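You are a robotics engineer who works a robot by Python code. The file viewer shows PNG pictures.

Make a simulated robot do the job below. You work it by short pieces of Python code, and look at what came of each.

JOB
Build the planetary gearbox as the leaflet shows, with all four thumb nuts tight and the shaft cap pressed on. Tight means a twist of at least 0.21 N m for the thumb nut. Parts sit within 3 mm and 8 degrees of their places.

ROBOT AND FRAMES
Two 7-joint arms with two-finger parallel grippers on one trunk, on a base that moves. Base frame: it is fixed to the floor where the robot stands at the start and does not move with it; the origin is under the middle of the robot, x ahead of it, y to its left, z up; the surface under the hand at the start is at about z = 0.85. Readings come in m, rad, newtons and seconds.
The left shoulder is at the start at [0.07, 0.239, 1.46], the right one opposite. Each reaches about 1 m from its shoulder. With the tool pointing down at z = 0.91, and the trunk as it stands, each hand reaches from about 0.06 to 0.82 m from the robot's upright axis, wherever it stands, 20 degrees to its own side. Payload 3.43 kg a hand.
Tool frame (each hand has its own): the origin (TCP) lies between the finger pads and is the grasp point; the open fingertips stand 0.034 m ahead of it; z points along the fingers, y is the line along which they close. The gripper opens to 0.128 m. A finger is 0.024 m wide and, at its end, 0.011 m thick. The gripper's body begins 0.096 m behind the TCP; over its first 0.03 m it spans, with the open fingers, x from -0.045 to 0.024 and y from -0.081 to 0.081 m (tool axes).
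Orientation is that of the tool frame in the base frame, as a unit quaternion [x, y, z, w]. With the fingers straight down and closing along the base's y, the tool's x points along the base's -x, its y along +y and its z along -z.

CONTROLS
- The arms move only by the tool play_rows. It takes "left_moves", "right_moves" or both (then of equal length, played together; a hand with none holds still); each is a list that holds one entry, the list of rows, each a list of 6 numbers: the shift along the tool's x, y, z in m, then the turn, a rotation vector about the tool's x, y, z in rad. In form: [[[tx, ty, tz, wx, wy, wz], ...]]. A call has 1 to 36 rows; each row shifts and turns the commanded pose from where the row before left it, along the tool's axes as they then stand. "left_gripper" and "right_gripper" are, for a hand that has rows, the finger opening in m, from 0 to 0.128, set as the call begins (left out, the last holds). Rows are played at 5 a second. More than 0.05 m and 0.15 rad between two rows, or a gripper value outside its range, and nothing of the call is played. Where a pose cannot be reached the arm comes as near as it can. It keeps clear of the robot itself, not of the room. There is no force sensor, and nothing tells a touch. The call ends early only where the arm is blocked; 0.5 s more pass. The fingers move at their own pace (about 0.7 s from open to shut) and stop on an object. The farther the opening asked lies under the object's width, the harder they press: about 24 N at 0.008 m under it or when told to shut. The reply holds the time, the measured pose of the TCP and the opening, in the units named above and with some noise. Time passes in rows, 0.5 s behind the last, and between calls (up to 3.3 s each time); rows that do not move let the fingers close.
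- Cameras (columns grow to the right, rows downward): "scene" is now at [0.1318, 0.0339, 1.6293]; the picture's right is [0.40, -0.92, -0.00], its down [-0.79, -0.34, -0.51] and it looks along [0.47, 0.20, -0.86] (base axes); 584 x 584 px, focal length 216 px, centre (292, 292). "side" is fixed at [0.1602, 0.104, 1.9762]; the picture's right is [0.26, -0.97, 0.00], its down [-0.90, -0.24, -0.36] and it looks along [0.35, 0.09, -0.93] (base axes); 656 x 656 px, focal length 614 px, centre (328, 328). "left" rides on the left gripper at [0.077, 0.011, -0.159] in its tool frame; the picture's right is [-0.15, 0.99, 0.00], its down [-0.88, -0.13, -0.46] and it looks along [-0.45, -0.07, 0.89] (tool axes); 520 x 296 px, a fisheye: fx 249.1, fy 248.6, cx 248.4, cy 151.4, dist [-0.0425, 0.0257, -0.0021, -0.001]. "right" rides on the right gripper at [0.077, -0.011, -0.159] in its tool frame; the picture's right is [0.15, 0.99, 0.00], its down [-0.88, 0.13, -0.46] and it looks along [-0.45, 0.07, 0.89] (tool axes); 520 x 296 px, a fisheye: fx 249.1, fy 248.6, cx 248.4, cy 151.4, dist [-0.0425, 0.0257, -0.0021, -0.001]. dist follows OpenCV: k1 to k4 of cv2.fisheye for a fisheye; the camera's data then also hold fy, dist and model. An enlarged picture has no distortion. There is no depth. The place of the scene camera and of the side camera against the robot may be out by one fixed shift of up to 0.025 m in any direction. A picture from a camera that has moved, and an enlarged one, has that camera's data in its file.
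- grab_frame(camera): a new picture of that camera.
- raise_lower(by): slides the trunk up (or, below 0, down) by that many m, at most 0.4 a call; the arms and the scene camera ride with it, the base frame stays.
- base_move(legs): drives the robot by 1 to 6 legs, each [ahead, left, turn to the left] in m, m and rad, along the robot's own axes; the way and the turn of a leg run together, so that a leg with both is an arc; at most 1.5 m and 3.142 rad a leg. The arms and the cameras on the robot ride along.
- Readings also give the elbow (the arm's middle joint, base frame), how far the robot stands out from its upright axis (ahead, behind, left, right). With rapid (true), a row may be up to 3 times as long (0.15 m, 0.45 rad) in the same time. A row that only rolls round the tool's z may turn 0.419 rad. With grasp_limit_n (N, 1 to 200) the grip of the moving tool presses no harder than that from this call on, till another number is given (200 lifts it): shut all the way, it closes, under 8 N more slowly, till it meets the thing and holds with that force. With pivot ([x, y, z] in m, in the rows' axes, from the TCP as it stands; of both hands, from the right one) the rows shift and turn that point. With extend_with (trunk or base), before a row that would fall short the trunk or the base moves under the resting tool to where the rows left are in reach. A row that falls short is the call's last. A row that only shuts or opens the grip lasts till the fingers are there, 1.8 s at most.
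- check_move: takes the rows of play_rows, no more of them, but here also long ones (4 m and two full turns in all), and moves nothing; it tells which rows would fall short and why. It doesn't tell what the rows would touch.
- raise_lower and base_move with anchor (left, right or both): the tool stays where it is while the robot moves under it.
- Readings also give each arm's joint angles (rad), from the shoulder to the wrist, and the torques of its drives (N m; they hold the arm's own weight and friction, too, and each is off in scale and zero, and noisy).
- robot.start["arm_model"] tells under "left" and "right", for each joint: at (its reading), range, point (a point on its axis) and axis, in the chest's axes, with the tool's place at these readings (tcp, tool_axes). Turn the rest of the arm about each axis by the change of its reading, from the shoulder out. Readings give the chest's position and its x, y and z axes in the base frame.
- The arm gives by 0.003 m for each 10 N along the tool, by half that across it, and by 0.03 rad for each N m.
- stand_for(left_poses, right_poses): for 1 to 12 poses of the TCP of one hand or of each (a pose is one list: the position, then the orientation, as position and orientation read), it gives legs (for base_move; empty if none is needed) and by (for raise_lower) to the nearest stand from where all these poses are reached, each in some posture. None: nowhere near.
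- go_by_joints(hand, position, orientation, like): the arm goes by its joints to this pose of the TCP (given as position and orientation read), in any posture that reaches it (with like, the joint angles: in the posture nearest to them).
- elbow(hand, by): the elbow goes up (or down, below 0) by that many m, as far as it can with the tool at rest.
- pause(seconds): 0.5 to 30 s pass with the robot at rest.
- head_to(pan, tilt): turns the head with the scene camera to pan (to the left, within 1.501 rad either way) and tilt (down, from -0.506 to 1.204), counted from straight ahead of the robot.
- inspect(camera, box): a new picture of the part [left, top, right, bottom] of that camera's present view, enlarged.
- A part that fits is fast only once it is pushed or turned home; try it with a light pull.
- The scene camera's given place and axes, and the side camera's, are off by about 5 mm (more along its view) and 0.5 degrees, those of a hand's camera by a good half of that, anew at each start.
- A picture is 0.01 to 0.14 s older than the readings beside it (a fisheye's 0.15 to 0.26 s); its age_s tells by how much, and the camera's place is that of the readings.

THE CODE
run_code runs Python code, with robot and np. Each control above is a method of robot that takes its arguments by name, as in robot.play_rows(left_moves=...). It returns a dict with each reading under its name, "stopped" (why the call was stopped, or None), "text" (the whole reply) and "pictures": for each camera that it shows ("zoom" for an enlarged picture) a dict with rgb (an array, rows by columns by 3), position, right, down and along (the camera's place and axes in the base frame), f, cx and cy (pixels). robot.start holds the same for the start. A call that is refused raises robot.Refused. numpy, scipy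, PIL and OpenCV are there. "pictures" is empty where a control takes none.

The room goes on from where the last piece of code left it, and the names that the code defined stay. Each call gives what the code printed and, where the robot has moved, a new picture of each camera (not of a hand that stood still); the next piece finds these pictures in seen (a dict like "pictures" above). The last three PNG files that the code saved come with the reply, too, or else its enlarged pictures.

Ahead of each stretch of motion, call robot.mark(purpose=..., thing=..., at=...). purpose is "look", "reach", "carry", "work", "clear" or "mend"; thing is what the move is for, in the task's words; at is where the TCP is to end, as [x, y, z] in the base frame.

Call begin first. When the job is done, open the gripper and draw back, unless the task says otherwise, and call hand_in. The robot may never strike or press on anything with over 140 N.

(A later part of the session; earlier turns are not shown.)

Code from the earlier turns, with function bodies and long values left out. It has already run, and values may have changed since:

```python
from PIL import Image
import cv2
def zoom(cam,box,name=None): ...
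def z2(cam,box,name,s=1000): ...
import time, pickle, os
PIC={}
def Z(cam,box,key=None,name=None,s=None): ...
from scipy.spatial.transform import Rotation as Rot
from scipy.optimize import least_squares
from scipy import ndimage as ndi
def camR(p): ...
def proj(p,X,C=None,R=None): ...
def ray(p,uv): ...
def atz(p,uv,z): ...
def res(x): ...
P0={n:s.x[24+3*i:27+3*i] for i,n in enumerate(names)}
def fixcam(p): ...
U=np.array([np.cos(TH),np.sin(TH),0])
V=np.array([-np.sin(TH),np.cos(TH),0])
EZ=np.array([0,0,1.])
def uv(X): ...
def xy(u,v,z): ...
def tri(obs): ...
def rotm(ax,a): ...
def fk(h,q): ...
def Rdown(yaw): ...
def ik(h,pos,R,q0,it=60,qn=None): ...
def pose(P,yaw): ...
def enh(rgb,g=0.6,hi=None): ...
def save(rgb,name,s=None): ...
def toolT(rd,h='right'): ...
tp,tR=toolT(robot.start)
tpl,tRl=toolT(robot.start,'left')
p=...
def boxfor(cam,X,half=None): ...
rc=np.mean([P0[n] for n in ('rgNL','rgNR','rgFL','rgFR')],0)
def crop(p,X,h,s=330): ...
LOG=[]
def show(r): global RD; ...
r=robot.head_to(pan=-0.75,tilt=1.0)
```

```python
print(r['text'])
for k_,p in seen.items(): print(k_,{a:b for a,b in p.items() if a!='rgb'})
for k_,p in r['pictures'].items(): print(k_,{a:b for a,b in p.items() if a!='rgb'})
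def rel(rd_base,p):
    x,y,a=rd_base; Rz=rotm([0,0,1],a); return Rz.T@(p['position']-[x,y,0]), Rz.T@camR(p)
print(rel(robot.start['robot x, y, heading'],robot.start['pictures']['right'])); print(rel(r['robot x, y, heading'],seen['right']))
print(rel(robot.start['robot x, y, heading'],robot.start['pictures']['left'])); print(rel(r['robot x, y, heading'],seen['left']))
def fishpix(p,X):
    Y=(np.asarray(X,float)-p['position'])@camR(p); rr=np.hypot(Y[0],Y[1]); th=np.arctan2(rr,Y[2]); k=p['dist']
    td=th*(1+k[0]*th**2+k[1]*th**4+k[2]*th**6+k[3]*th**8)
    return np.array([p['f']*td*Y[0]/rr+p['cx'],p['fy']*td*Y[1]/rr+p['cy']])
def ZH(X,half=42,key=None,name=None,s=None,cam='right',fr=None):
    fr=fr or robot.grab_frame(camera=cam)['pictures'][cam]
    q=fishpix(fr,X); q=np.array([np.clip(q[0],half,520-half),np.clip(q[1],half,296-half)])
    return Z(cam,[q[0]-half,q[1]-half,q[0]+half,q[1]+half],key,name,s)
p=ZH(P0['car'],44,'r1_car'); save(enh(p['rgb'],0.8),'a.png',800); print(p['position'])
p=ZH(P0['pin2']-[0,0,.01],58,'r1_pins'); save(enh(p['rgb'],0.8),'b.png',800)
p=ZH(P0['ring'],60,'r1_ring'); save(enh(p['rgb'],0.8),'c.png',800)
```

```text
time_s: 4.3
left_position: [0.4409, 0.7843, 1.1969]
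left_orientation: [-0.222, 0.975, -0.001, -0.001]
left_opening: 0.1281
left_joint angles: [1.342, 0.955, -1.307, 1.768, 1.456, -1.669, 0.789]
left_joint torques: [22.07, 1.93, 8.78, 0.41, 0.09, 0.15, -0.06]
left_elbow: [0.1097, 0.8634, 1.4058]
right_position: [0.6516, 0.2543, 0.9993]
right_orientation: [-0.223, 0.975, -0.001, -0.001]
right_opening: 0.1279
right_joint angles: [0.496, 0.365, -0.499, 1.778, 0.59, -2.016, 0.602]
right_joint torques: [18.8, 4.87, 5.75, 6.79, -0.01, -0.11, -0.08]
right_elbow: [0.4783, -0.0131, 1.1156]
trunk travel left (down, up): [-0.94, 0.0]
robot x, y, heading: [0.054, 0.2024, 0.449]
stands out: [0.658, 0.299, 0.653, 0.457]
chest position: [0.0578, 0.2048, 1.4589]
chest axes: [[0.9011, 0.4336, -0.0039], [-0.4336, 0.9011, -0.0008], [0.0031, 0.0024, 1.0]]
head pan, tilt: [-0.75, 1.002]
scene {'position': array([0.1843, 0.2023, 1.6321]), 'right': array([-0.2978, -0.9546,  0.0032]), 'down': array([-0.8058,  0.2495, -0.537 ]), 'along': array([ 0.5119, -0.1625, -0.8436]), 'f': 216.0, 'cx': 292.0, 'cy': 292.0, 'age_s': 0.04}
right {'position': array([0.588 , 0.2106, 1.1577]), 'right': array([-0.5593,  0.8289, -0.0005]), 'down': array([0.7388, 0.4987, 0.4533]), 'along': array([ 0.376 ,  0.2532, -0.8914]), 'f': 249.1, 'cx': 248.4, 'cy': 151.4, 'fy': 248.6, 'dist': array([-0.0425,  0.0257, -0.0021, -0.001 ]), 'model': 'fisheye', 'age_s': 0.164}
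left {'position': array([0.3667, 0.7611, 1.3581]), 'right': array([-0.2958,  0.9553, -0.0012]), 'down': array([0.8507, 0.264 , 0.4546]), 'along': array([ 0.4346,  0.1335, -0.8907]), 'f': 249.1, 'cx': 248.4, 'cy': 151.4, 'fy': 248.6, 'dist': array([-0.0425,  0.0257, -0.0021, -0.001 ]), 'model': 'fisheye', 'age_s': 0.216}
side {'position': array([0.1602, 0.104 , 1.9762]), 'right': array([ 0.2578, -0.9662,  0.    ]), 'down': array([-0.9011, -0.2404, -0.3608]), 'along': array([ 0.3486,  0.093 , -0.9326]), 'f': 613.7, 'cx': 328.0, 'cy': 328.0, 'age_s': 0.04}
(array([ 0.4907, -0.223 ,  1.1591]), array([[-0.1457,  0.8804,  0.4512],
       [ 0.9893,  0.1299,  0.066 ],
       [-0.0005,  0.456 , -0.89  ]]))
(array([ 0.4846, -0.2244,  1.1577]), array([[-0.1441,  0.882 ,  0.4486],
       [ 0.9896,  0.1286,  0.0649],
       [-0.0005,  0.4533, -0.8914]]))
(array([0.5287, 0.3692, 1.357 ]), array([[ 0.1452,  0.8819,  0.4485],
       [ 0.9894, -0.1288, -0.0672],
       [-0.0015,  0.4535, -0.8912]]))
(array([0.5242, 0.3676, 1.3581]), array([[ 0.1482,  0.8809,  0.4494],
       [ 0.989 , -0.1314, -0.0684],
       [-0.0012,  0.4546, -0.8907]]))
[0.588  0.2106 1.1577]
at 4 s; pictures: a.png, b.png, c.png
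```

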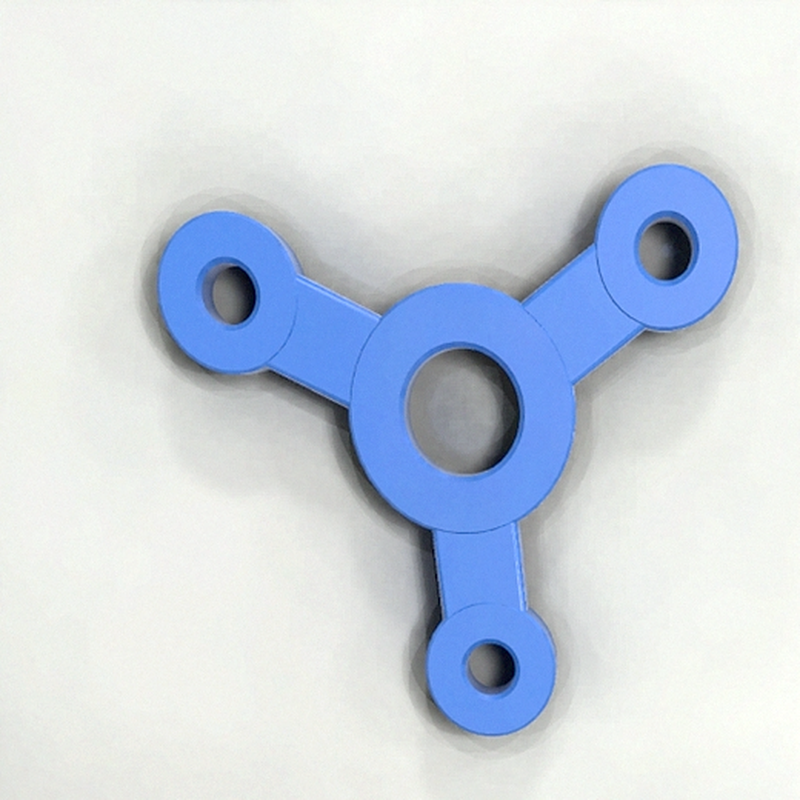

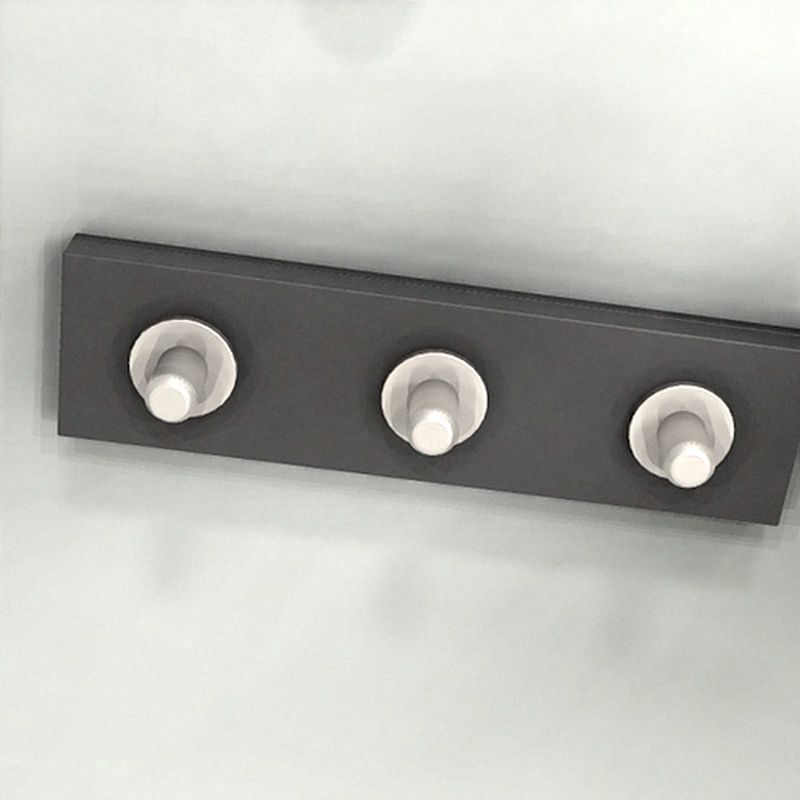

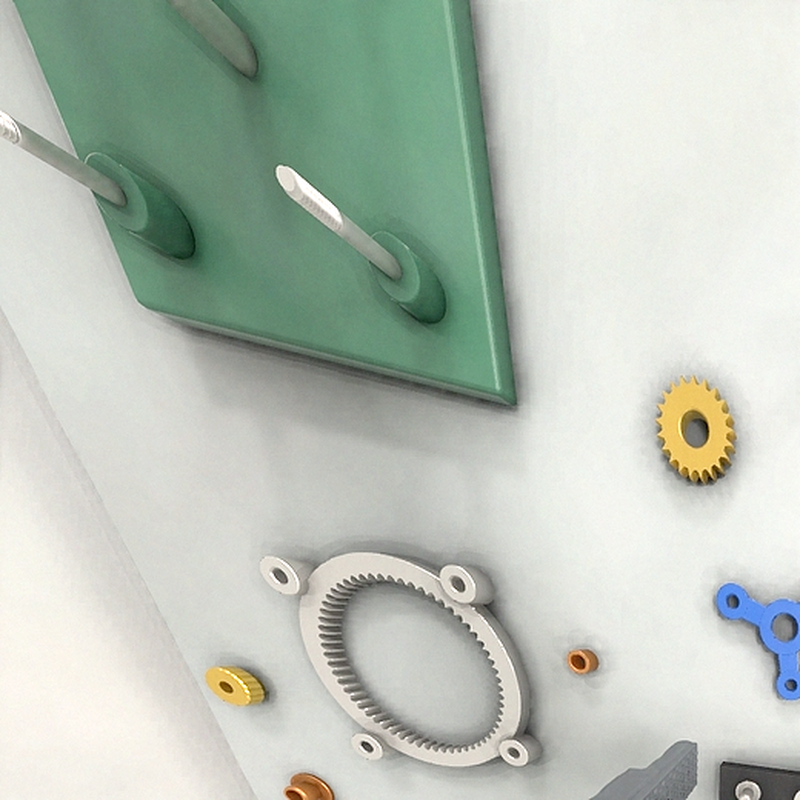

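```python
src = r'''
WB=np.stack([U,V,EZ],0)   # base -> table frame
def RV(v): return Rot.from_rotvec(v).as_matrix()
def Rz(a): c,s=np.cos(a),np.sin(a); return np.array([[c,-s,0],[s,c,0],[0,0,1.]])
def pj(p,X,C,R):
    Y=(X-C)@R
    return np.stack([p['f']*Y[...,0]/Y[...,2]+p['cx'],p['f']*Y[...,1]/Y[...,2]+p['cy']],-1)
def bp(p,q,z,C=None,R=None):
    C=p['Ct'] if C is None else C; R=p['Rt'] if R is None else R
    q=np.asarray(q,float); d=np.stack([(q[...,0]-p['cx'])/p['f'],(q[...,1]-p['cy'])/p['f'],np.ones(q.shape[:-1])],-1)@R.T
    return C+d*((z-C[2])/d[...,2])[...,None]
def gimg(p):
    if 'G' not in p:
        g=ndi.gaussian_filter(np.log(p['rgb'].astype(np.float32)+12),(0.8,0.8,0))
        p['G']=(np.gradient(g,axis=1).astype(np.float32),np.gradient(g,axis=0).astype(np.float32))
    return p['G']
def samp(A,q):
    sh=q.shape[:-1]; qq=(q.reshape(-1,2)-0.5).astype(np.float32)
    out=np.stack([ndi.map_coordinates(A[...,c],[qq[:,1],qq[:,0]],order=1,mode='constant') for c in range(A.shape[2])],-1)
    return out.reshape(sh+(A.shape[2],))
def estr(p,q,n):
    gx,gy=gimg(p); a=samp(gx,q); b=samp(gy,q)
    gn=a*n[...,0:1]+b*n[...,1:2]; gt=-a*n[...,1:2]+b*n[...,0:1]
    return np.maximum(np.linalg.norm(gn,axis=-1)-0.7*np.linalg.norm(gt,axis=-1),0)
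def circ(c,r,n=48,R=None,a0=0,a1=2*np.pi):
    a=a0+(np.arange(n)+0.5)/n*(a1-a0); P=np.stack([np.cos(a),np.sin(a),0*a],1); T=np.stack([-np.sin(a),np.cos(a),0*a],1)
    if R is not None: P=P@R.T; T=T@R.T
    return np.asarray(c)+r*P,T
def line(a,b,n=12):
    a=np.asarray(a,float);b=np.asarray(b,float); t=(np.arange(n)+0.5)/n
    return a+t[:,None]*(b-a),np.tile((b-a)/np.linalg.norm(b-a),(n,1))
def sil(c,r,z0,z1,C,n=8,R=None):
    R=np.eye(3) if R is None else R; c=np.asarray(c); d=R.T@(C-c); D=np.hypot(d[0],d[1]); az=np.arctan2(d[1],d[0]); h=np.arccos(min(1,r/D)); out=[]
    for s in (1,-1):
        e=np.array([r*np.cos(az+s*h),r*np.sin(az+s*h),0]); out.append(line(c+R@(e+[0,0,z0]),c+R@(e+[0,0,z1]),n))
    return np.vstack([o[0] for o in out]),np.vstack([o[1] for o in out])
def arc(c,r,C,side,n=24,R=None,half=1.35):
    R_=np.eye(3) if R is None else R; d=R_.T@(C-np.asarray(c)); az=np.arctan2(d[1],d[0])+(np.pi if side=='far' else 0)
    return circ(c,r,n,R,az-half,az+half)
def hidden(P,C,occ):
    t=np.linspace(0.004,1,1)[0]; H=np.zeros(len(P),bool); D=C-P; L=np.linalg.norm(D,axis=1); D=D/L[:,None]
    for o in occ:
        if o[0]=='cyl':
            _,c,r,z0,z1=o; ta=(c[2]+z0-P[:,2])/D[:,2]; tb=(c[2]+z1-P[:,2])/D[:,2]
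            lo=np.maximum(np.minimum(ta,tb),0.0008); hi=np.maximum(ta,tb)
            w=P[:,:2]-c[:2]; ts=np.clip(-(w*D[:,:2]).sum(1)/((D[:,:2]**2).sum(1)+1e-12),lo,hi)
            H|=(hi>lo)&(np.linalg.norm(w+ts[:,None]*D[:,:2],axis=1)<r)
        else:
            _,c,R,lo_,hi_=o; p_=(P-c)@R; d_=D@R+1e-12; ta=(np.array(lo_)-p_)/d_; tb=(np.array(hi_)-p_)/d_
            lo=np.maximum(np.minimum(ta,tb).max(1),0.0008); hi=np.minimum(np.maximum(ta,tb).min(1),L)
            H|=hi>lo
    return H
def curves(model,x,p):
    C,R,cs,occ=model(x,p)
    if not cs: return None
    P=np.vstack([c[0] for c in cs]); T=np.vstack([c[1] for c in cs]); return C,R,P,T,occ
def prep(model,x,p):
    c=curves(model,x,p)
    if c is None: return None
    C,R,P,T,occ=c; q=pj(p,P,C,R); t=pj(p,P+T*1e-4,C,R)-q; t/=np.linalg.norm(t,axis=1)[:,None]+1e-12
    n=np.stack([-t[:,1],t[:,0]],1); h,w=p['rgb'].shape[:2]
    ok=(q[:,0]>4)&(q[:,0]<w-4)&(q[:,1]>4)&(q[:,1]<h-4)&(((P-C)@R)[:,2]>0.02)&~hidden(P,C,occ)
    return q,n,ok
def coarse(model,x,pics,keys,rng,step,cap=0.06):
    import itertools
    best=[]; grid=[np.arange(-r,r+1e-9,s) for r,s in zip(rng,step)]
    base=[]
    for p in pics:
        c=prep(model,x,p)
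        if c is None or c[2].sum()==0: continue
        q,n,ok=c; J=[]
        for k,s in zip(keys,step):
            x2=dict(x);x2[k]+=s; C,R,P,T,_=curves(model,x2,p); J.append((pj(p,P,C,R)-q)[ok]/s)
        base.append((p,q[ok],n[ok],np.array(J)))
    G=np.array(list(itertools.product(*grid))); S=np.zeros(len(G))
    for p,q,n,J in base:
        for i in range(0,len(G),400):
            Q=q+np.einsum('gk,knd->gnd',G[i:i+400],J); S[i:i+400]+=np.sqrt(np.minimum(estr(p,Q,np.broadcast_to(n,Q.shape)),cap)).sum(1)
    g=G[S.argmax()]; x=dict(x)
    for k,d in zip(keys,g): x[k]+=d
    return x
def efit(model,x0,sig,pics,ws=(4,3,2,1.5,1.5),thr=0.008,prior=None,extra=None,verbose=True,spx=1.0):
    x=dict(x0); keys=list(sig); sg=np.array([sig[k] for k in keys]); prior=prior or x0; xp=np.array([prior[k] for k in keys])
    for w in ws:
        M=[]
        for p in pics:
            c=prep(model,x,p)
            if c is None or c[2].sum()==0: continue
            q,n,ok=c; idx=np.where(ok)[0]; s=np.arange(-w-0.5,w+0.51,0.25)
            Q=q[idx,None]+s[None,:,None]*n[idx,None]; E=estr(p,Q,np.broadcast_to(n[idx,None],Q.shape))
            pk=(E[:,1:-1]>=E[:,:-2])&(E[:,1:-1]>E[:,2:]); Sc=np.where(pk,E[:,1:-1]*np.exp(-0.5*(s[1:-1]/w)**2),0)
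            j=Sc.argmax(1)+1; r_=np.arange(len(idx)); good=Sc.max(1)>thr
            a,b,c_=E[r_,j-1],E[r_,j],E[r_,j+1]; off=s[j]+0.25*np.clip(0.5*(a-c_)/(a-2*b+c_-1e-9),-1,1)
            e=q[idx]+off[:,None]*n[idx]; p['_e']=e[good]
            M.append((p,idx[good],e[good],n[idx][good],np.minimum(1,np.sqrt(b[good]/0.04))))
        def f(y):
            xx=dict(x); xx.update(zip(keys,xp+y*sg)); out=[]
            for p,idx,e,n,wt in M:
                C,R,P,T,_=curves(model,xx,p); r=((pj(p,P[idx],C,R)-e)*n).sum(1)
                out.append(wt*np.sign(r)*np.sqrt(0.36*np.log1p((r/0.6)**2))/spx)
            out.append(y)
            if extra: out.append(np.asarray(extra(xx)))
            return np.concatenate(out)
        s_=least_squares(f,(np.array([x[k] for k in keys])-xp)/sg,diff_step=None,max_nfev=12,jac=lambda y:numjac(f,y))
        x.update(zip(keys,xp+s_.x*sg))
    sd=np.sqrt(np.diag(np.linalg.inv(s_.jac.T@s_.jac)))*sg; npt=sum(len(m[1]) for m in M)
    x['_sd']=dict(zip(keys,sd)); x['_n']=npt; x['_rms']=float(np.sqrt(np.mean(s_.fun[:npt]**2))*spx) if npt else 0
    if verbose: print('n',npt,'rms %.2f'%x['_rms'],' '.join('%s=%.2f(%.2f)'%(k,x[k]*1e3,s*1e3) for k,s in zip(keys,sd)))
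    return x
def numjac(f,y,h=1e-3):
    f0=f(y); return np.stack([(f(y+h*np.eye(len(y))[i])-f0)/h for i in range(len(y))],1)
def ov(model,x,p,s=440,pad=25,g=0.8,full=False,draw=True):
    c=prep(model,x,p); h,w=p['rgb'].shape[:2]
    if c is None or c[2].sum()==0 or full: x0,y0,L=0,0,w
    else:
        q=c[0][c[2]]; m=(q.min(0)+q.max(0))/2; L=min(w,(q.max(0)-q.min(0)).max()+2*pad); x0,y0=np.clip(m-L/2,0,w-L)
    k=s/L; M=np.array([[k,0,(0.5-x0)*k-0.5],[0,k,(0.5-y0)*k-0.5]])
    im=enh(cv2.warpAffine(p['rgb'],M,(s,s),flags=cv2.INTER_CUBIC),g).copy()
    if c is not None and draw:
        for q in c[0][c[2]]: cv2.circle(im,(int(((q[0]-x0)*k-0.5)*16),int(((q[1]-y0)*k-0.5)*16)),14,(255,0,255),-1,cv2.LINE_AA,4)
    return im
def sheet(ims,name,nc=3):
    ims=list(ims)
    while len(ims)%nc and len(ims)>nc: ims.append(np.zeros_like(ims[0]))
    save(np.vstack([np.hstack(ims[i:i+nc]) for i in range(0,len(ims),nc)]),name)
'''
open('/workdir/lib1.py','w').write(src) if os.access('/workdir',os.W_OK) else None
exec(src)
for k_,p in PIC.items():
    if 'C' not in p: fixcam(p)
    p['Ct']=WB@p['C']; p['Rt']=WB@p['R']; p['key']=k_
PT={n:uv(P0[n]) for n in P0}
# base plate model
SN=['FL','FR','NL','NR']; SA={'FL':45,'FR':-45,'NL':135,'NR':-135}
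def campose(x,p):
    k=p.get('stop',p['cam'])
    if k+'_x' in x: return p['Ct']+[x[k+'_x'],x[k+'_y'],x[k+'_z']], RV([x[k+'_a'],x[k+'_b'],x[k+'_c']])@p['Rt']
    return p['Ct'],p['Rt']
def plate_curves(x,C,boss=True,post=True,edges=True,studs=SN):
    c0=np.array([x['u'],x['v'],x['z']]); cs=[]; occ=[]
    for n in SN:
        a=np.radians(SA[n])+x['yaw']; c=c0+x['Rs']*np.array([np.cos(a),np.sin(a),0])
        if n in studs:
            cs+=[circ(c+[0,0,x['hs']],x['rst'],28),sil(c,x['rs'],x['hs']-0.014,x['hs']-0.002,C,8)]
        if boss: cs+=[circ(c+[0,0,x['hb']],x['rb'],40),arc(c,x['rb0'],C,'near',14,half=1.2)]
        occ+=[('cyl',c,x['rs']-3e-4,0,x['hs']-0.001),('cyl',c,x['rb']-3e-4,0,x['hb']-3e-4)]
    if post:
        cs+=[circ(c0+[0,0,x['hp']],x['rpt'],36),sil(c0,x['rp'],0.012,x['hp']-0.002,C,8),arc(c0,x['rp'],C,'near',10)]; occ+=[('cyl',c0,x['rp']-3e-4,0,x['hp']-0.001)]
    return cs,occ
def m_plate(x,p):
    C,R=campose(x,p); cs,occ=plate_curves(x,C); return C,R,cs,occ
xb=dict(u=0.4580,v=-0.3214,z=0.866,yaw=0.0,Rs=0.081,hs=0.060,rst=0.003,rs=0.004,hb=0.012,rb=0.012,rb0=0.012,hp=0.030,rpt=0.0048,rp=0.006)
sheet([ov(m_plate,xb,PIC[k],650) for k in ['r0_base','d0_base','r0_c','l0_rf']],'a.png',2)
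```

```text
at 4 s; pictures: a.png
```

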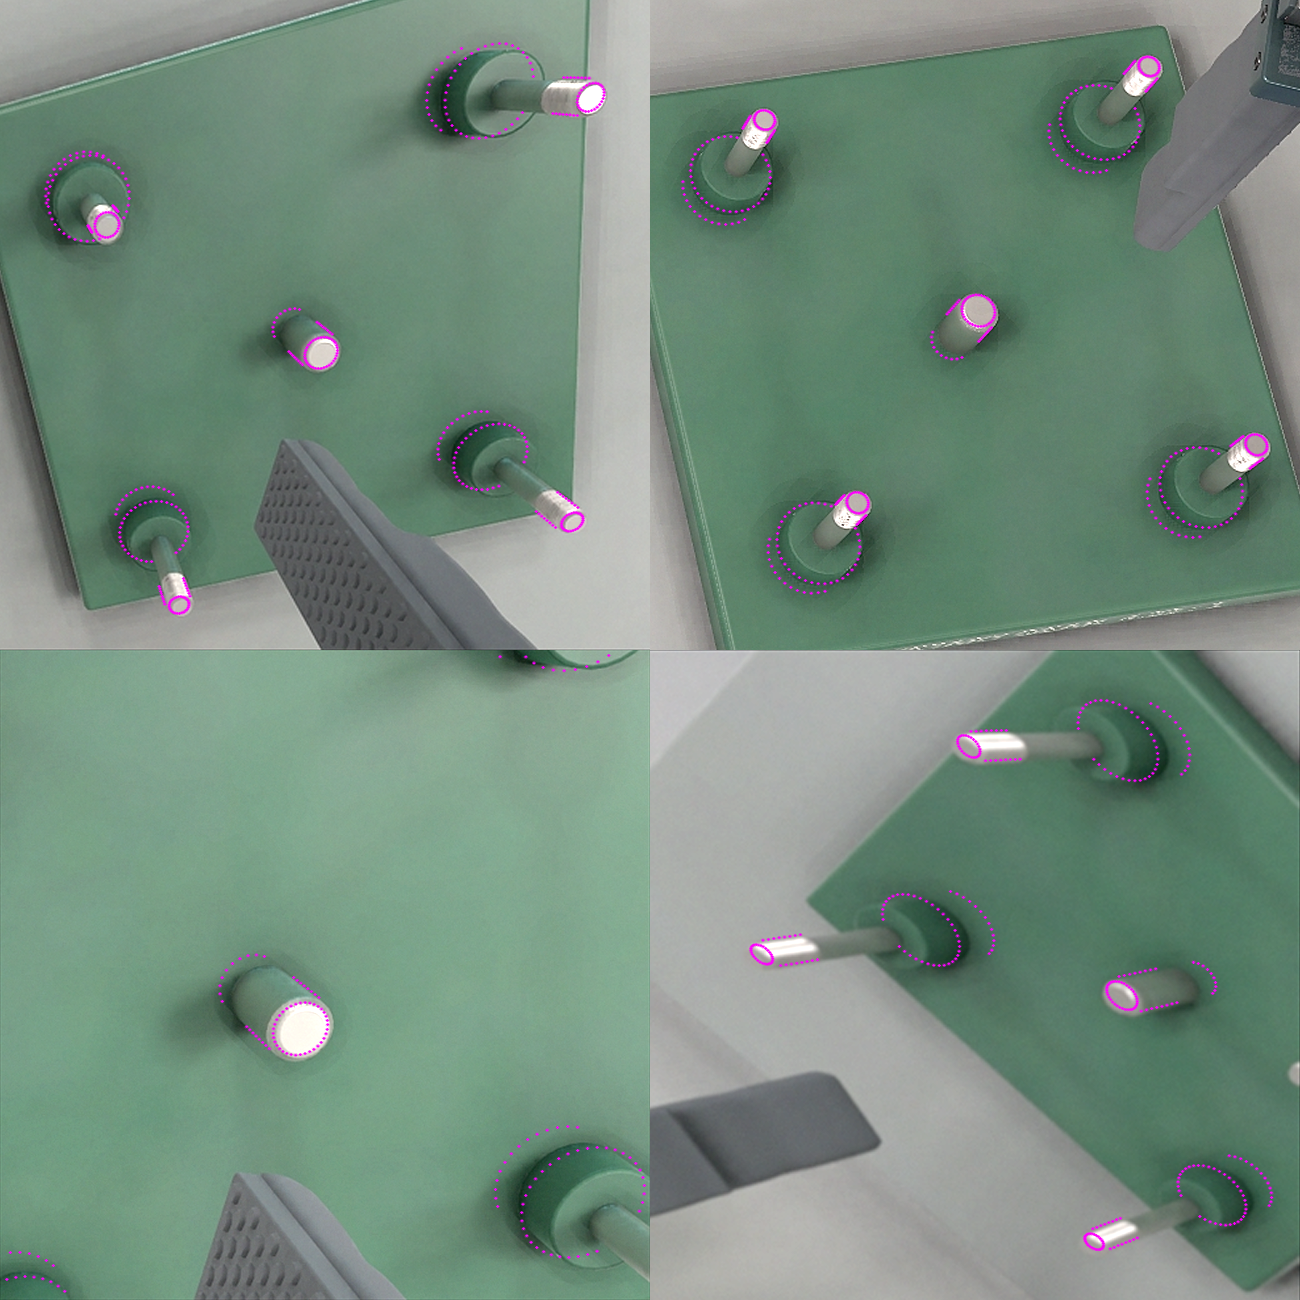

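```python
xb.update(z=0.8735,hs=0.0526,hb=0.012,hp=0.0227,rb=0.0115,rb0=0.0118,rst=0.0028,rpt=0.0044,rp=0.006)
for k_,p in PIC.items(): p['stop']=p['cam']+('1' if k_.startswith('r1') else '')
def camvars(st,x,sig,sp=0.001,sa=0.002):
    for s_ in 'xyz': x[st+'_'+s_]=0.;sig[st+'_'+s_]=sp
    for s_ in 'abc': x[st+'_'+s_]=0.;sig[st+'_'+s_]=sa
pics=[PIC[k] for k in ['r0_base','d0_base','r0_c','l0_rf','l0_base','s0_base','side0_FL','side0_FR','side0_NL','side0_NR','r0_fp']]
sig=dict(u=.002,v=.002,z=.003,yaw=.01,Rs=.0003,hs=.003,rst=.0005,rs=.0003,hb=.002,rb=.001,rb0=.001,hp=.003,rpt=.0005,rp=.0005)
x=dict(xb)
for st in ('right','left','scene'): camvars(st,x,sig,0.0005,0.001)
x=efit(m_plate,x,sig,pics,ws=(3,2,1.5,1.5))
xpl=x
sheet([ov(m_plate,x,PIC[k],650) for k in ['r0_base','side0_NL','r0_c','l0_rf']],'a.png',2)
```

```text
n 2825 rms 0.42 u=457.83(0.13) v=-321.76(0.18) z=871.05(0.55) yaw=-0.34(0.24) Rs=81.10(0.05) hs=54.50(0.14) rst=3.54(0.03) rs=3.90(0.03) hb=14.20(0.13) rb=10.62(0.02) rb0=10.83(0.05) hp=24.61(0.15) rpt=4.86(0.03) rp=5.90(0.03) right_x=-1.15(0.22) right_y=-0.52(0.26) right_z=0.71(0.38) right_a=-1.42(0.75) right_b=0.99(0.73) right_c=-2.04(0.48) left_x=-0.64(0.38) left_y=-0.48(0.34) left_z=-0.91(0.40) left_a=1.75(0.57) left_b=-0.25(0.63) left_c=-0.43(0.53) scene_x=-0.27(0.40) scene_y=-0.01(0.40) scene_z=-0.07(0.41) scene_a=0.32(0.52) scene_b=-0.02(0.52) scene_c=-0.20(0.54)
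at 4 s; pictures: a.png
```

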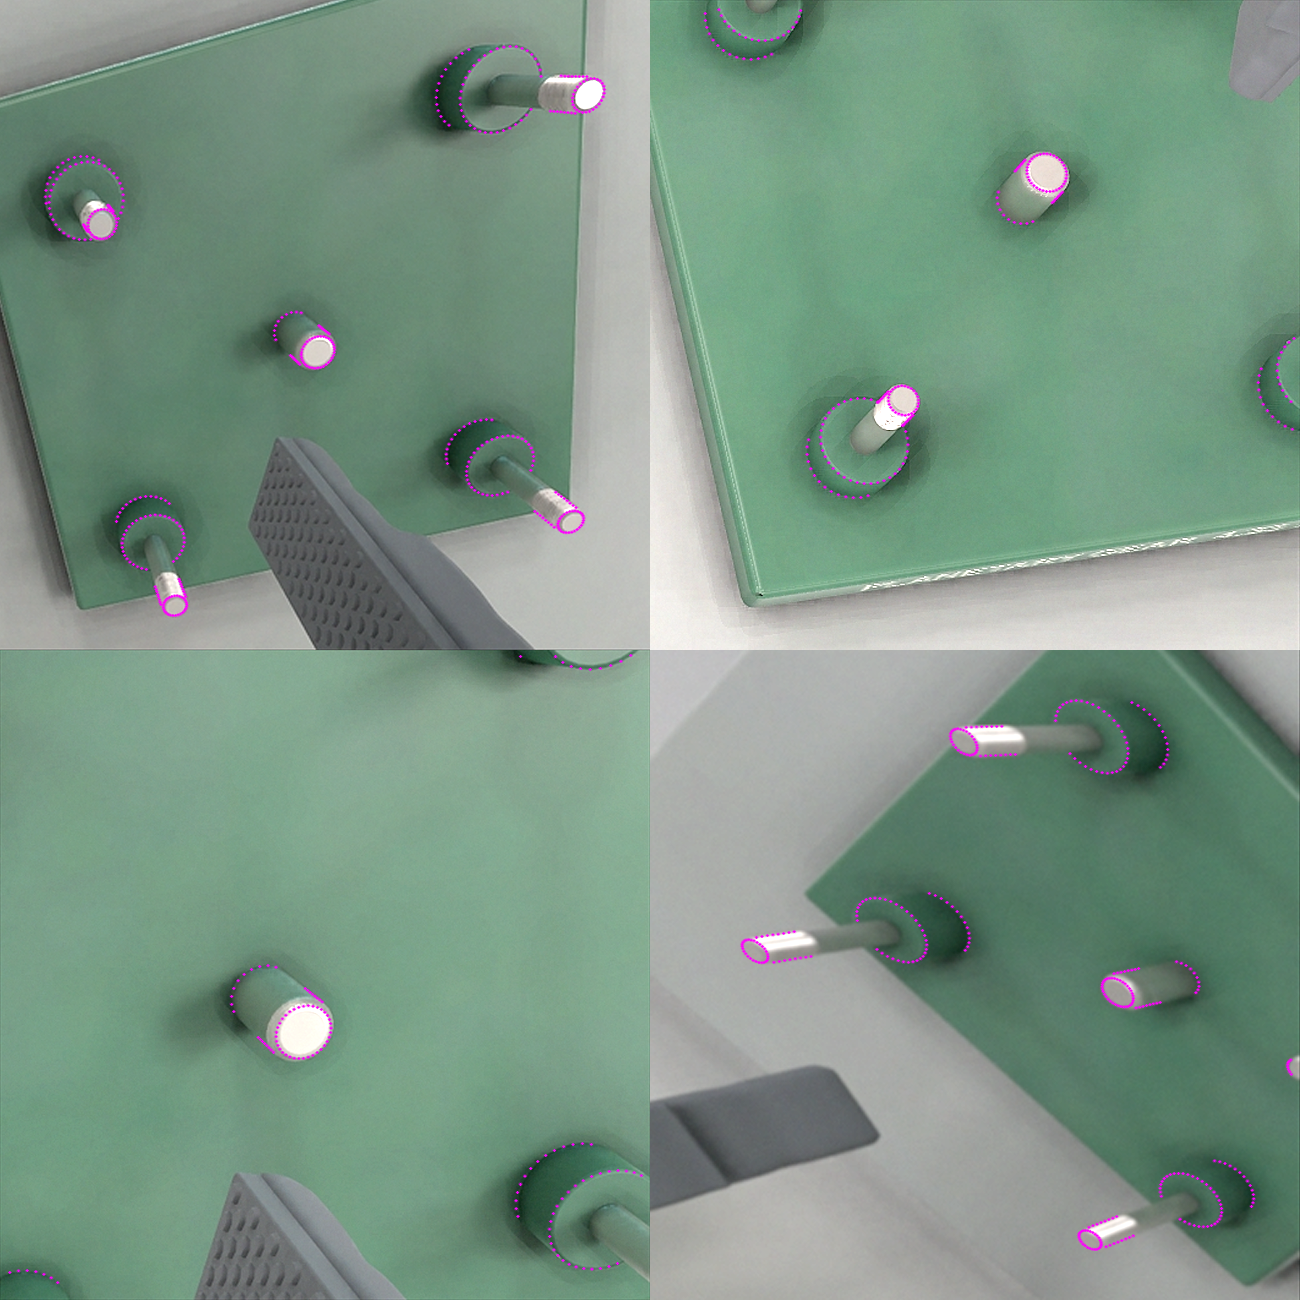

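```python
src2 = r'''
def Rd(yaw): return Rdown(yaw)
def readpose(r,h='right'):
    return WB@np.array(r[h+'_position']), WB@Rot.from_quat(r[h+'_orientation']).as_matrix()
def yawof(R): return np.arctan2(-R[1,0],-R[0,0])
def tilt(R): return np.cross([0,0,-1.],R[:,2])[:2]
def mark(purpose,thing,at): robot.mark(purpose=purpose,thing=thing,at=[round(float(a),4) for a in WB.T@np.asarray(at,float)])
def path(P0_,wps,rad=0.03):
    pts=[np.array(P0_,float)]+[np.array(w,float) for w in wps]; out=[pts[0]]
    for i in range(1,len(pts)-1):
        a,b,c=pts[i-1],pts[i],pts[i+1]; r_=rad[i-1] if np.ndim(rad) else rad
        la=np.linalg.norm(b-a); lc=np.linalg.norm(c-b)
        s=b+(a-b)/(la+1e-12)*min(r_,la*(0.98 if i==1 else 0.5)); e=b+(c-b)/(lc+1e-12)*min(r_,lc*(0.98 if i==len(pts)-2 else 0.5))
        for t in np.linspace(0,1,12): out.append((1-t)**2*s+2*t*(1-t)*b+t*t*e)
    out.append(pts[-1]); out=np.array(out); S=np.r_[0,np.cumsum(np.linalg.norm(np.diff(out,axis=0),axis=1))]
    return out,S
def plan(wps,dyaw=0.,R1=None,v=0.2,rad=0.03,yr=(0.,1.),n=None,w=0.6,start=None,ease=0.45):
    P_,R_=start or (CMD['p'],CMD['R']); out,S=path(P_,wps,rad); L=S[-1]
    rv=np.zeros(3) if R1 is None else Rot.from_matrix(R1@(Rz(dyaw)@R_).T).as_rotvec()
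    n0=n or max(2,int(np.ceil(max(L/v,(abs(dyaw)+np.linalg.norm(rv))/w/(yr[1]-yr[0]))*5*1.15)))
    for n_ in range(n0,200):
        t=(np.arange(n_)+0.5)/n_; vv=np.minimum(1,np.minimum(t,1-t)/max(min(ease,3.0/n_),1e-6))**0.8 if ease else np.ones(n_); s=np.r_[0,np.cumsum(vv)]; s/=s[-1]
        PP=np.stack([np.interp(s*L,S,out[:,k]) for k in range(3)],1) if L>1e-9 else np.tile(P_,(n_+1,1))
        f=np.clip((s-yr[0])/(yr[1]-yr[0]),0,1)
        RR=[RV(rv*a)@Rz(dyaw*a)@R_ for a in f]
        rows=torows(PP,RR)
        if max(np.linalg.norm(r[:3]) for r in rows)<0.0495 and max(np.linalg.norm(r[3:]) for r in rows)<0.149: return rows
def torows(PP,RR):
    return [list(map(float,np.r_[RR[i].T@(PP[i+1]-PP[i]),Rot.from_matrix(RR[i].T@RR[i+1]).as_rotvec()])) for i in range(len(PP)-1)]
def endpose(rows,start=None):
    P_,R_=start or (CMD['p'],CMD['R'])
    for r in rows: P_=P_+R_@np.array(r[:3]); R_=R_@RV(r[3:])
    return P_,R_
def check(rows):
    r=robot.check_move(right_moves=[rows[:36]]); print(r['text']); return r
def play(rows,grip=None,quiet=False,**kw):
    for i in range(0,len(rows),36):
        ch=rows[i:i+36]; a=dict(right_moves=[ch],**kw)
        if grip is not None and i==0: a['right_gripper']=float(grip)
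        r=robot.play_rows(**a); CMD['p'],CMD['R']=endpose(ch); STOP[0]+=1
        if r['stopped']: print('STOPPED',r['stopped'],r['text']); break
    globals()['RD']=r; LOG.append(dict({k:v for k,v in r.items() if k!='pictures'},cmd=(CMD['p'].copy(),CMD['R'].copy())))
    if not quiet: rep(r)
    return r
def rep(r):
    P_,R_=readpose(r)
    print('t %.1f cmd'%r['time_s'],CMD['p'],'read-cmd mm',((P_-CMD['p'])*1e3).round(1),'yaw %.1f'%np.degrees(yawof(CMD['R'])),'rot mrad',(Rot.from_matrix(R_@CMD['R'].T).as_rotvec()*1e3).round(0),'open %.4f'%r['right_opening'])
    print('   elbow',uv(r['right_elbow']).round(3),'chest z',r['chest position'][2],'q',r['right_joint angles'],'tau',r['right_joint torques'])
ZR=[0.,0.,0.,0.,0.,0.]
'''
exec(src2)
STOP=[1]
mark('reach','flanged bushing',[PT['fb'][0],PT['fb'][1],0.893])
r=robot.raise_lower(by=-0.17,anchor='both'); show(r)
P_,R_=readpose(r); print(np.degrees(yawof(R_)),tilt(R_))
CMD={'p':P_.copy(),'R':Rd(yawof(R_))}
rows=plan([[PT['fb'][0],PT['fb'][1],0.94]],dyaw=-yawof(R_),v=0.22); print(len(rows))
_=check(rows+[[0,0,0.048,0,0,0]])
```

```text
t 7.3 stopped None
 R uv [ 0.6996 -0.0231  1.0004] open 0.1279 elbow uv [ 0.53   -0.2872  1.1072]
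 q [0.97, 0.623, -0.867, 1.943, 1.199, -2.014, 1.061] tau [22.63, 5.99, 9.02, 3.6, 0.03, 0.01, -0.05]
 chest [0.0567, 0.2048, 1.2925] base [0.054, 0.2024, 0.449] L uv [0.713  0.5467 1.1984]
2.615855784101007 [-0.0016  0.0023]
12
every row is in reach
at 7 s; pictures: scene, side
```

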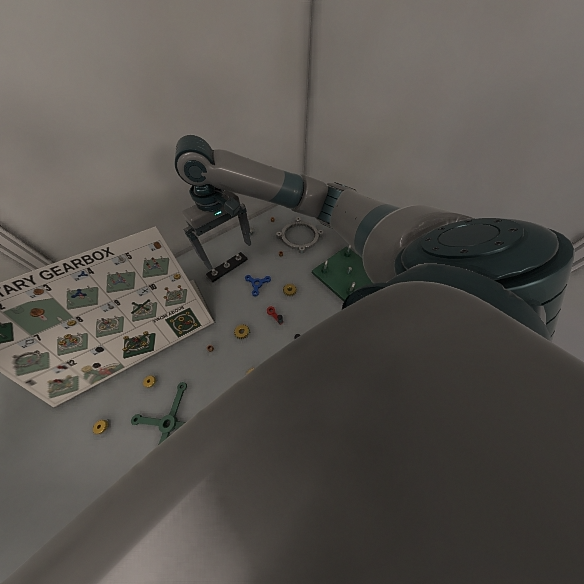

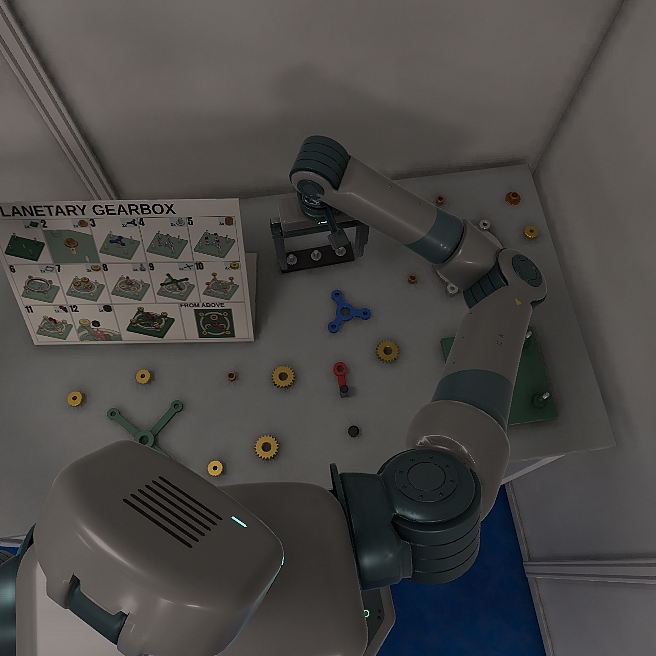

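```python
r=play(rows,grip=0.04)
def snap(targets,tag=None):
    """enlarged hand-camera pictures round table-frame points: list of (point, half box)"""
    fr=robot.grab_frame(camera='right')['pictures']['right']; out=[]; st='s%d'%STOP[0]
    for i,(X,half) in enumerate(targets):
        p=ZH(WB.T@np.asarray(X,float),half,fr=fr); p['stop']=st
        p['Cg']=WB@p['position']; p['Rg']=WB@camR(p); p['Ct']=p['Cg']+p['Rg']@HD['t']; p['Rt']=p['Rg']@HD['R']; p['open']=RD['right_opening']; p['cmd']=(CMD['p'].copy(),CMD['R'].copy())
        p['key']='%s_%d%s'%(st,i,tag or ''); PIC[p['key']]=p; out.append(p)
    return out
# first hand-eye correction from the start view
p=PIC['r0_base']; C_,R_=campose(xpl,p); Cg=WB@p['position']; Rg=WB@camR(p)
HD={'t':Rg.T@(C_-Cg),'R':Rg.T@R_}; print(HD['t'],Rot.from_matrix(HD['R']).as_rotvec())
ps=snap([(PT['fb'],42),(PT['nut1'],42),(PT['ring'],70)])
sheet([enh(p['rgb'],0.8) for p in ps],'a.png')
```

```text
t 11.1 cmd [ 0.836  -0.4517  0.94  ] read-cmd mm [-2.7 -1.9  0.2] yaw 0.0 rot mrad [-2.  2.  1.] open 0.0398
   elbow [ 0.501 -0.371  1.198] chest z 1.2891 q [1.199, 0.883, -1.051, 0.747, 1.244, -1.548, -0.152] tau [23.15, 9.06, 7.8, 2.97, 0.07, -0.18, -0.12]
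[-0.0005 -0.0015  0.0004] [ 0.0009 -0.0024 -0.0045]
at 11 s; pictures: scene, right, side, a.png
```

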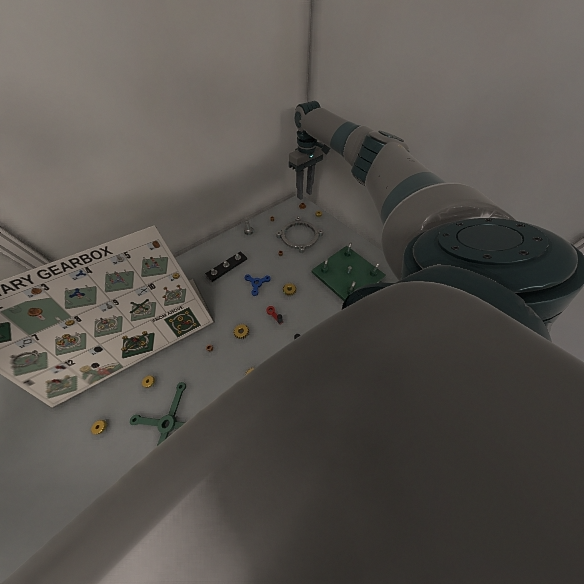

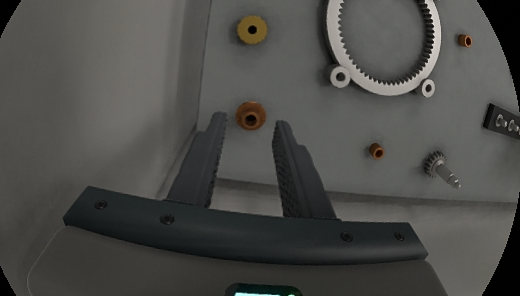

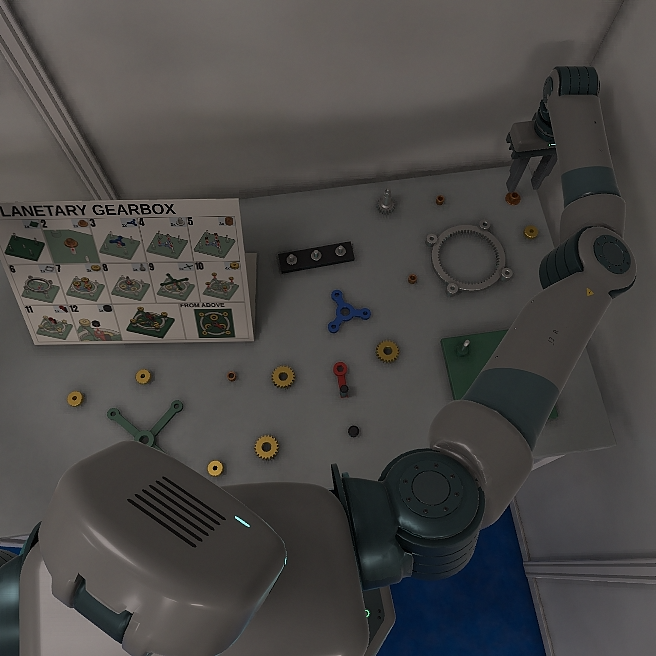

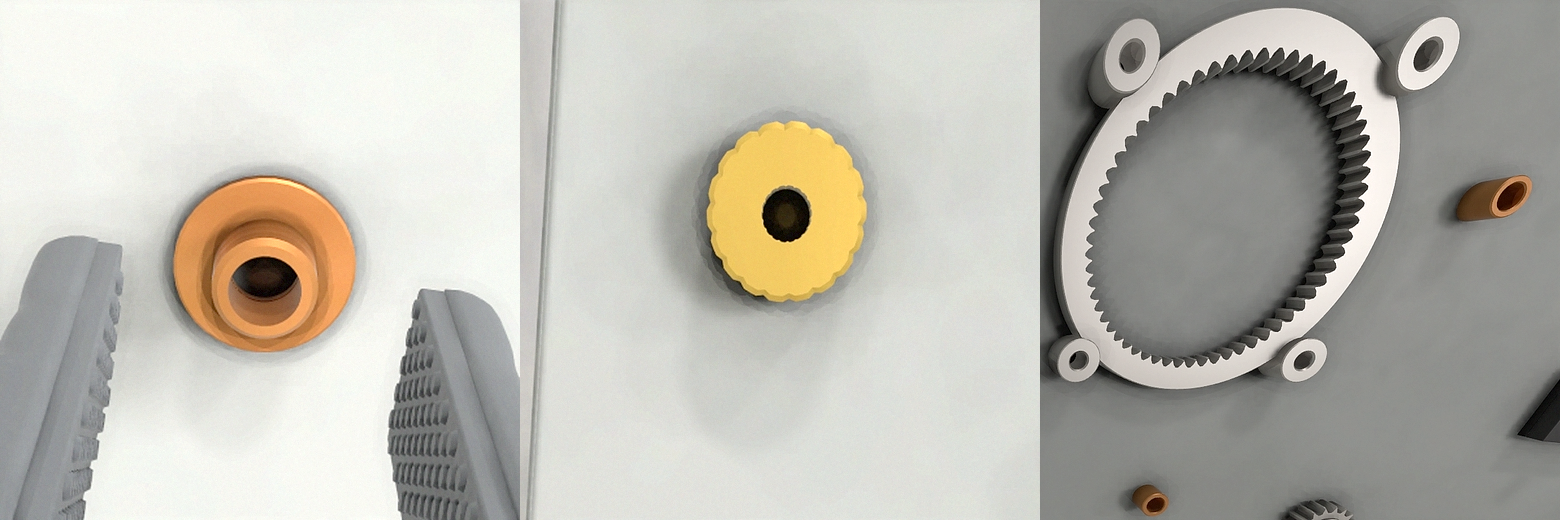

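```python
src3 = r'''
def axi(spec,x,c,C,R=None,pre=''):
    g=lambda a: (x[pre+a] if isinstance(a,str) else (x[pre+a[0]]+a[1] if isinstance(a,tuple) else a))
    R_=np.eye(3) if R is None else R; ez=R_[:,2]; cs=[];occ=[]; c=np.asarray(c,float)
    for f in spec:
        r=g(f[1]); z=g(f[2])
        if f[0]=='c': cs.append(circ(c+ez*z,r,f[3] if len(f)>3 else 44,R))
        elif f[0]=='n': cs.append(arc(c+ez*z,r,C,'near',20,R,f[3] if len(f)>3 else 1.3))
        elif f[0]=='f': cs.append(arc(c+ez*z,r,C,'far',20,R,f[3] if len(f)>3 else 1.3))
        elif f[0]=='s': cs.append(sil(c,r,z,g(f[3]),C,6,R))
        elif f[0]=='o': occ.append(('cyl',c+ez*0.5*(z+g(f[3]))-EZ*0.5*(z+g(f[3])),r-3e-4,z+1e-4,g(f[3])-3e-4))
    return cs,occ
def toolpose(C,R):
    Rt=R@HE['R'].T; return C-Rt@HE['t'],Rt
def hand_occ(C,R,p):
    if p['cam']!='right' or 'open' not in p: return []
    t,Rt=toolpose(C,R); o=p['open']/2
    return [('box',t,Rt,[-0.013,o-0.0003,-0.1],[0.013,o+0.0125,0.0345]),('box',t,Rt,[-0.013,-o-0.0125,-0.1],[0.013,-o+0.0003,0.0345]),
            ('box',t,Rt,[-0.013,o,-0.1],[0.013,o+0.018,0.002]),('box',t,Rt,[-0.013,-o-0.018,-0.1],[0.013,-o,0.002]),
            ('box',t,Rt,[-0.045,-0.07,-0.13],[0.025,0.07,-0.095])]
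def m_axi(spec,pre=''):
    def m(x,p):
        C,R=campose(x,p); Rp=RV([x.get(pre+'ta',0),x.get(pre+'tb',0),0]) if pre+'ta' in x else None
        cs,occ=axi(spec,x,[x[pre+'u'],x[pre+'v'],x[pre+'z']],C,Rp,pre); return C,R,cs,occ+hand_occ(C,R,p)
    return m
'''
exec(src3)
# camera in the tool frame: nominal mount times the correction
a_=np.array([-0.4515,0.0660,0.8898]);a_/=np.linalg.norm(a_); r_=np.cross([0,0,-1.],a_); r_=np.cross(a_,[0,0,1.]); r_/=np.linalg.norm(r_); 
if r_[1]<0: r_=-r_
NR_=np.stack([r_,np.cross(a_,r_),a_],1); NT=np.array([0.0772,-0.0113,-0.1593]); print(NR_)
HE={'R':NR_@HD['R'],'t':NT+NR_@HD['t']}
def fingerpts(p,qs):
    out=[]
    for q in qs:
        d=HE['R']@np.array([(q[0]-p['cx'])/p['f'],(q[1]-p['cy'])/p['f'],1]); out.append(HE['t']+d*(0.034-HE['t'][2])/d[2])
    return np.array(out)
print(fingerpts(PIC['r0_fm'],np.array([(765,242),(762,580)])/2),fingerpts(PIC['r0_fp'],np.array([(222,248),(126,550)])/2))
pf=Z('right',[205,105,295,195]); save(enh(pf['rgb'],0.9),'b.png',1040); PIC['r2_f']=pf
FB=[('c','rf','hf'),('n','rf2',0.0003),('c','rt','h'),('c','ri','h'),('n','rb','hf'),('s','rb',('hf',0.001),('h',-0.002)),('f','rb',('h',-0.0012)),('o','rb',0,('h',-0.001)),('o','rf2',0,'hf')]
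xf=dict(u=PT['fb'][0],v=PT['fb'][1],z=0.8537,rf=0.0143,rf2=0.015,hf=0.002,rt=0.0076,ri=0.0062,h=0.0135,rb=0.0085)
pics=[ps[0],PIC['side0_fb'],PIC['scene0_fb']]
st=ps[0]['stop']; sig={}; camvars(st,xf,sig,0.002,0.002)
xf=coarse(m_axi(FB),xf,pics[:1],[st+'_x',st+'_y'],[.005,.005],[.0002,.0002]); print(xf[st+'_x'],xf[st+'_y'])
sheet([ov(m_axi(FB),xf,p,500,pad=12) for p in pics],'a.png')
```

```text
[[ 0.1446 -0.8805 -0.4515]
 [ 0.9895  0.1287  0.066 ]
 [-0.     -0.4563  0.8898]]
[[ 0.013  -0.0645  0.034 ]
 [-0.0108 -0.0645  0.034 ]] [[ 0.0128  0.0649  0.034 ]
 [-0.0105  0.0649  0.034 ]]
-0.002200000000000005 -0.00020000000000000833
at 11 s; pictures: b.png, a.png
```

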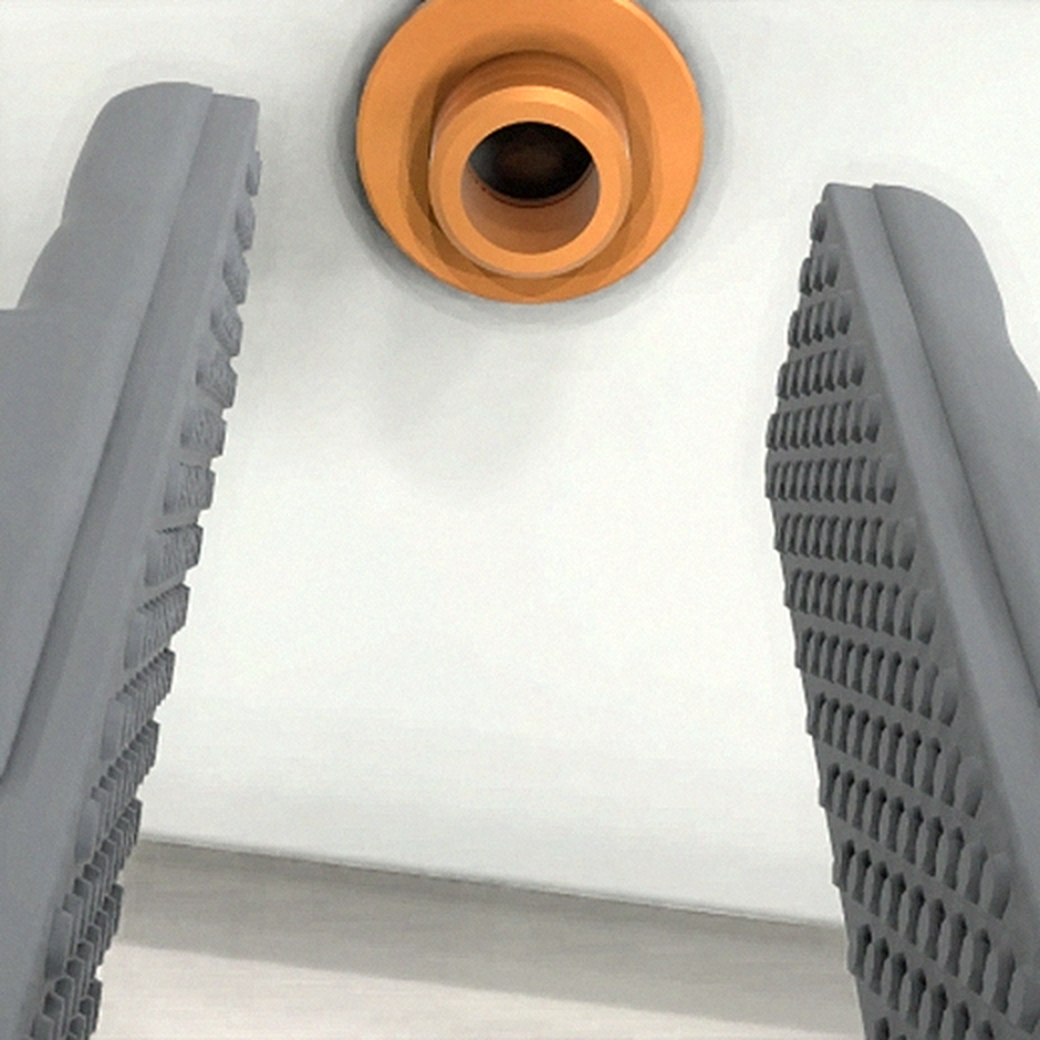

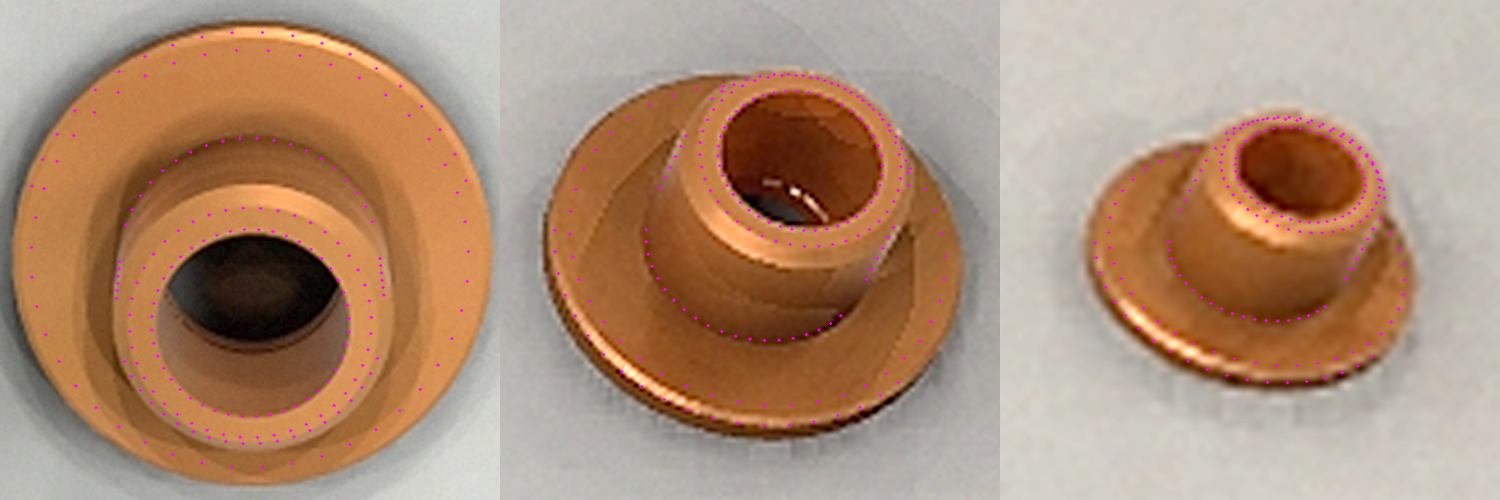

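```python
fa=fingerpts(PIC['r2_f'],np.array([(259,98),(827,183)])/2); print(fa,fa[1,1]-fa[0,1], 'scale',(0.1294-(fa[1,1]-fa[0,1]))/(0.1279-0.0398))
FB=[('f','rf',('hf',-0.0004),1.6),('n','rf',0.0003),('c','rt','h'),('c','ri','h'),('n','rb','hf'),('s','rb',('hf',0.001),('h',-0.002)),('c','rb','hc'),('o','rb',0,'hc'),('o','rf',0,('hf',-0.0004))]
xf.update(rf=0.016,rb=0.009,rt=0.0078,ri=0.00615,hc=0.0123,z=0.8532,h=0.014); xf['hc']=0.0128
sig.update(u=.001,v=.001,z=.002,rf=.001,hf=.001,rt=.0005,ri=.0005,h=.001,rb=.0005,hc=.001)
xf=efit(m_axi(FB),xf,sig,pics,ws=(2,1.5,1.5))
sheet([ov(m_axi(FB),xf,p,500,pad=12) for p in pics],'a.png')
ps+=snap([(PT['rgFR'],36),(PT['rgFL'],36),(PT['bu1'],36),(PT['sun']-[0,0,.03],40)],'b')
sheet([enh(p['rgb'],0.8) for p in ps[3:]],'b.png',2)
```

```text
[[ 0.013  -0.0206  0.034 ]
 [ 0.0128  0.0209  0.034 ]] 0.04141486353726504 scale 0.9986962141059584
n 562 rms 0.34 s2_x=-2.39(0.53) s2_y=-0.12(0.47) s2_z=0.45(0.75) s2_a=-1.13(1.71) s2_b=0.25(1.78) s2_c=-0.12(1.99) u=836.01(0.24) v=-451.70(0.18) z=852.93(0.40) rf=15.75(0.06) hf=2.64(0.22) rt=7.86(0.03) ri=6.07(0.03) h=14.48(0.17) rb=8.87(0.03) hc=13.06(0.18)
at 11 s; pictures: a.png, b.png
```

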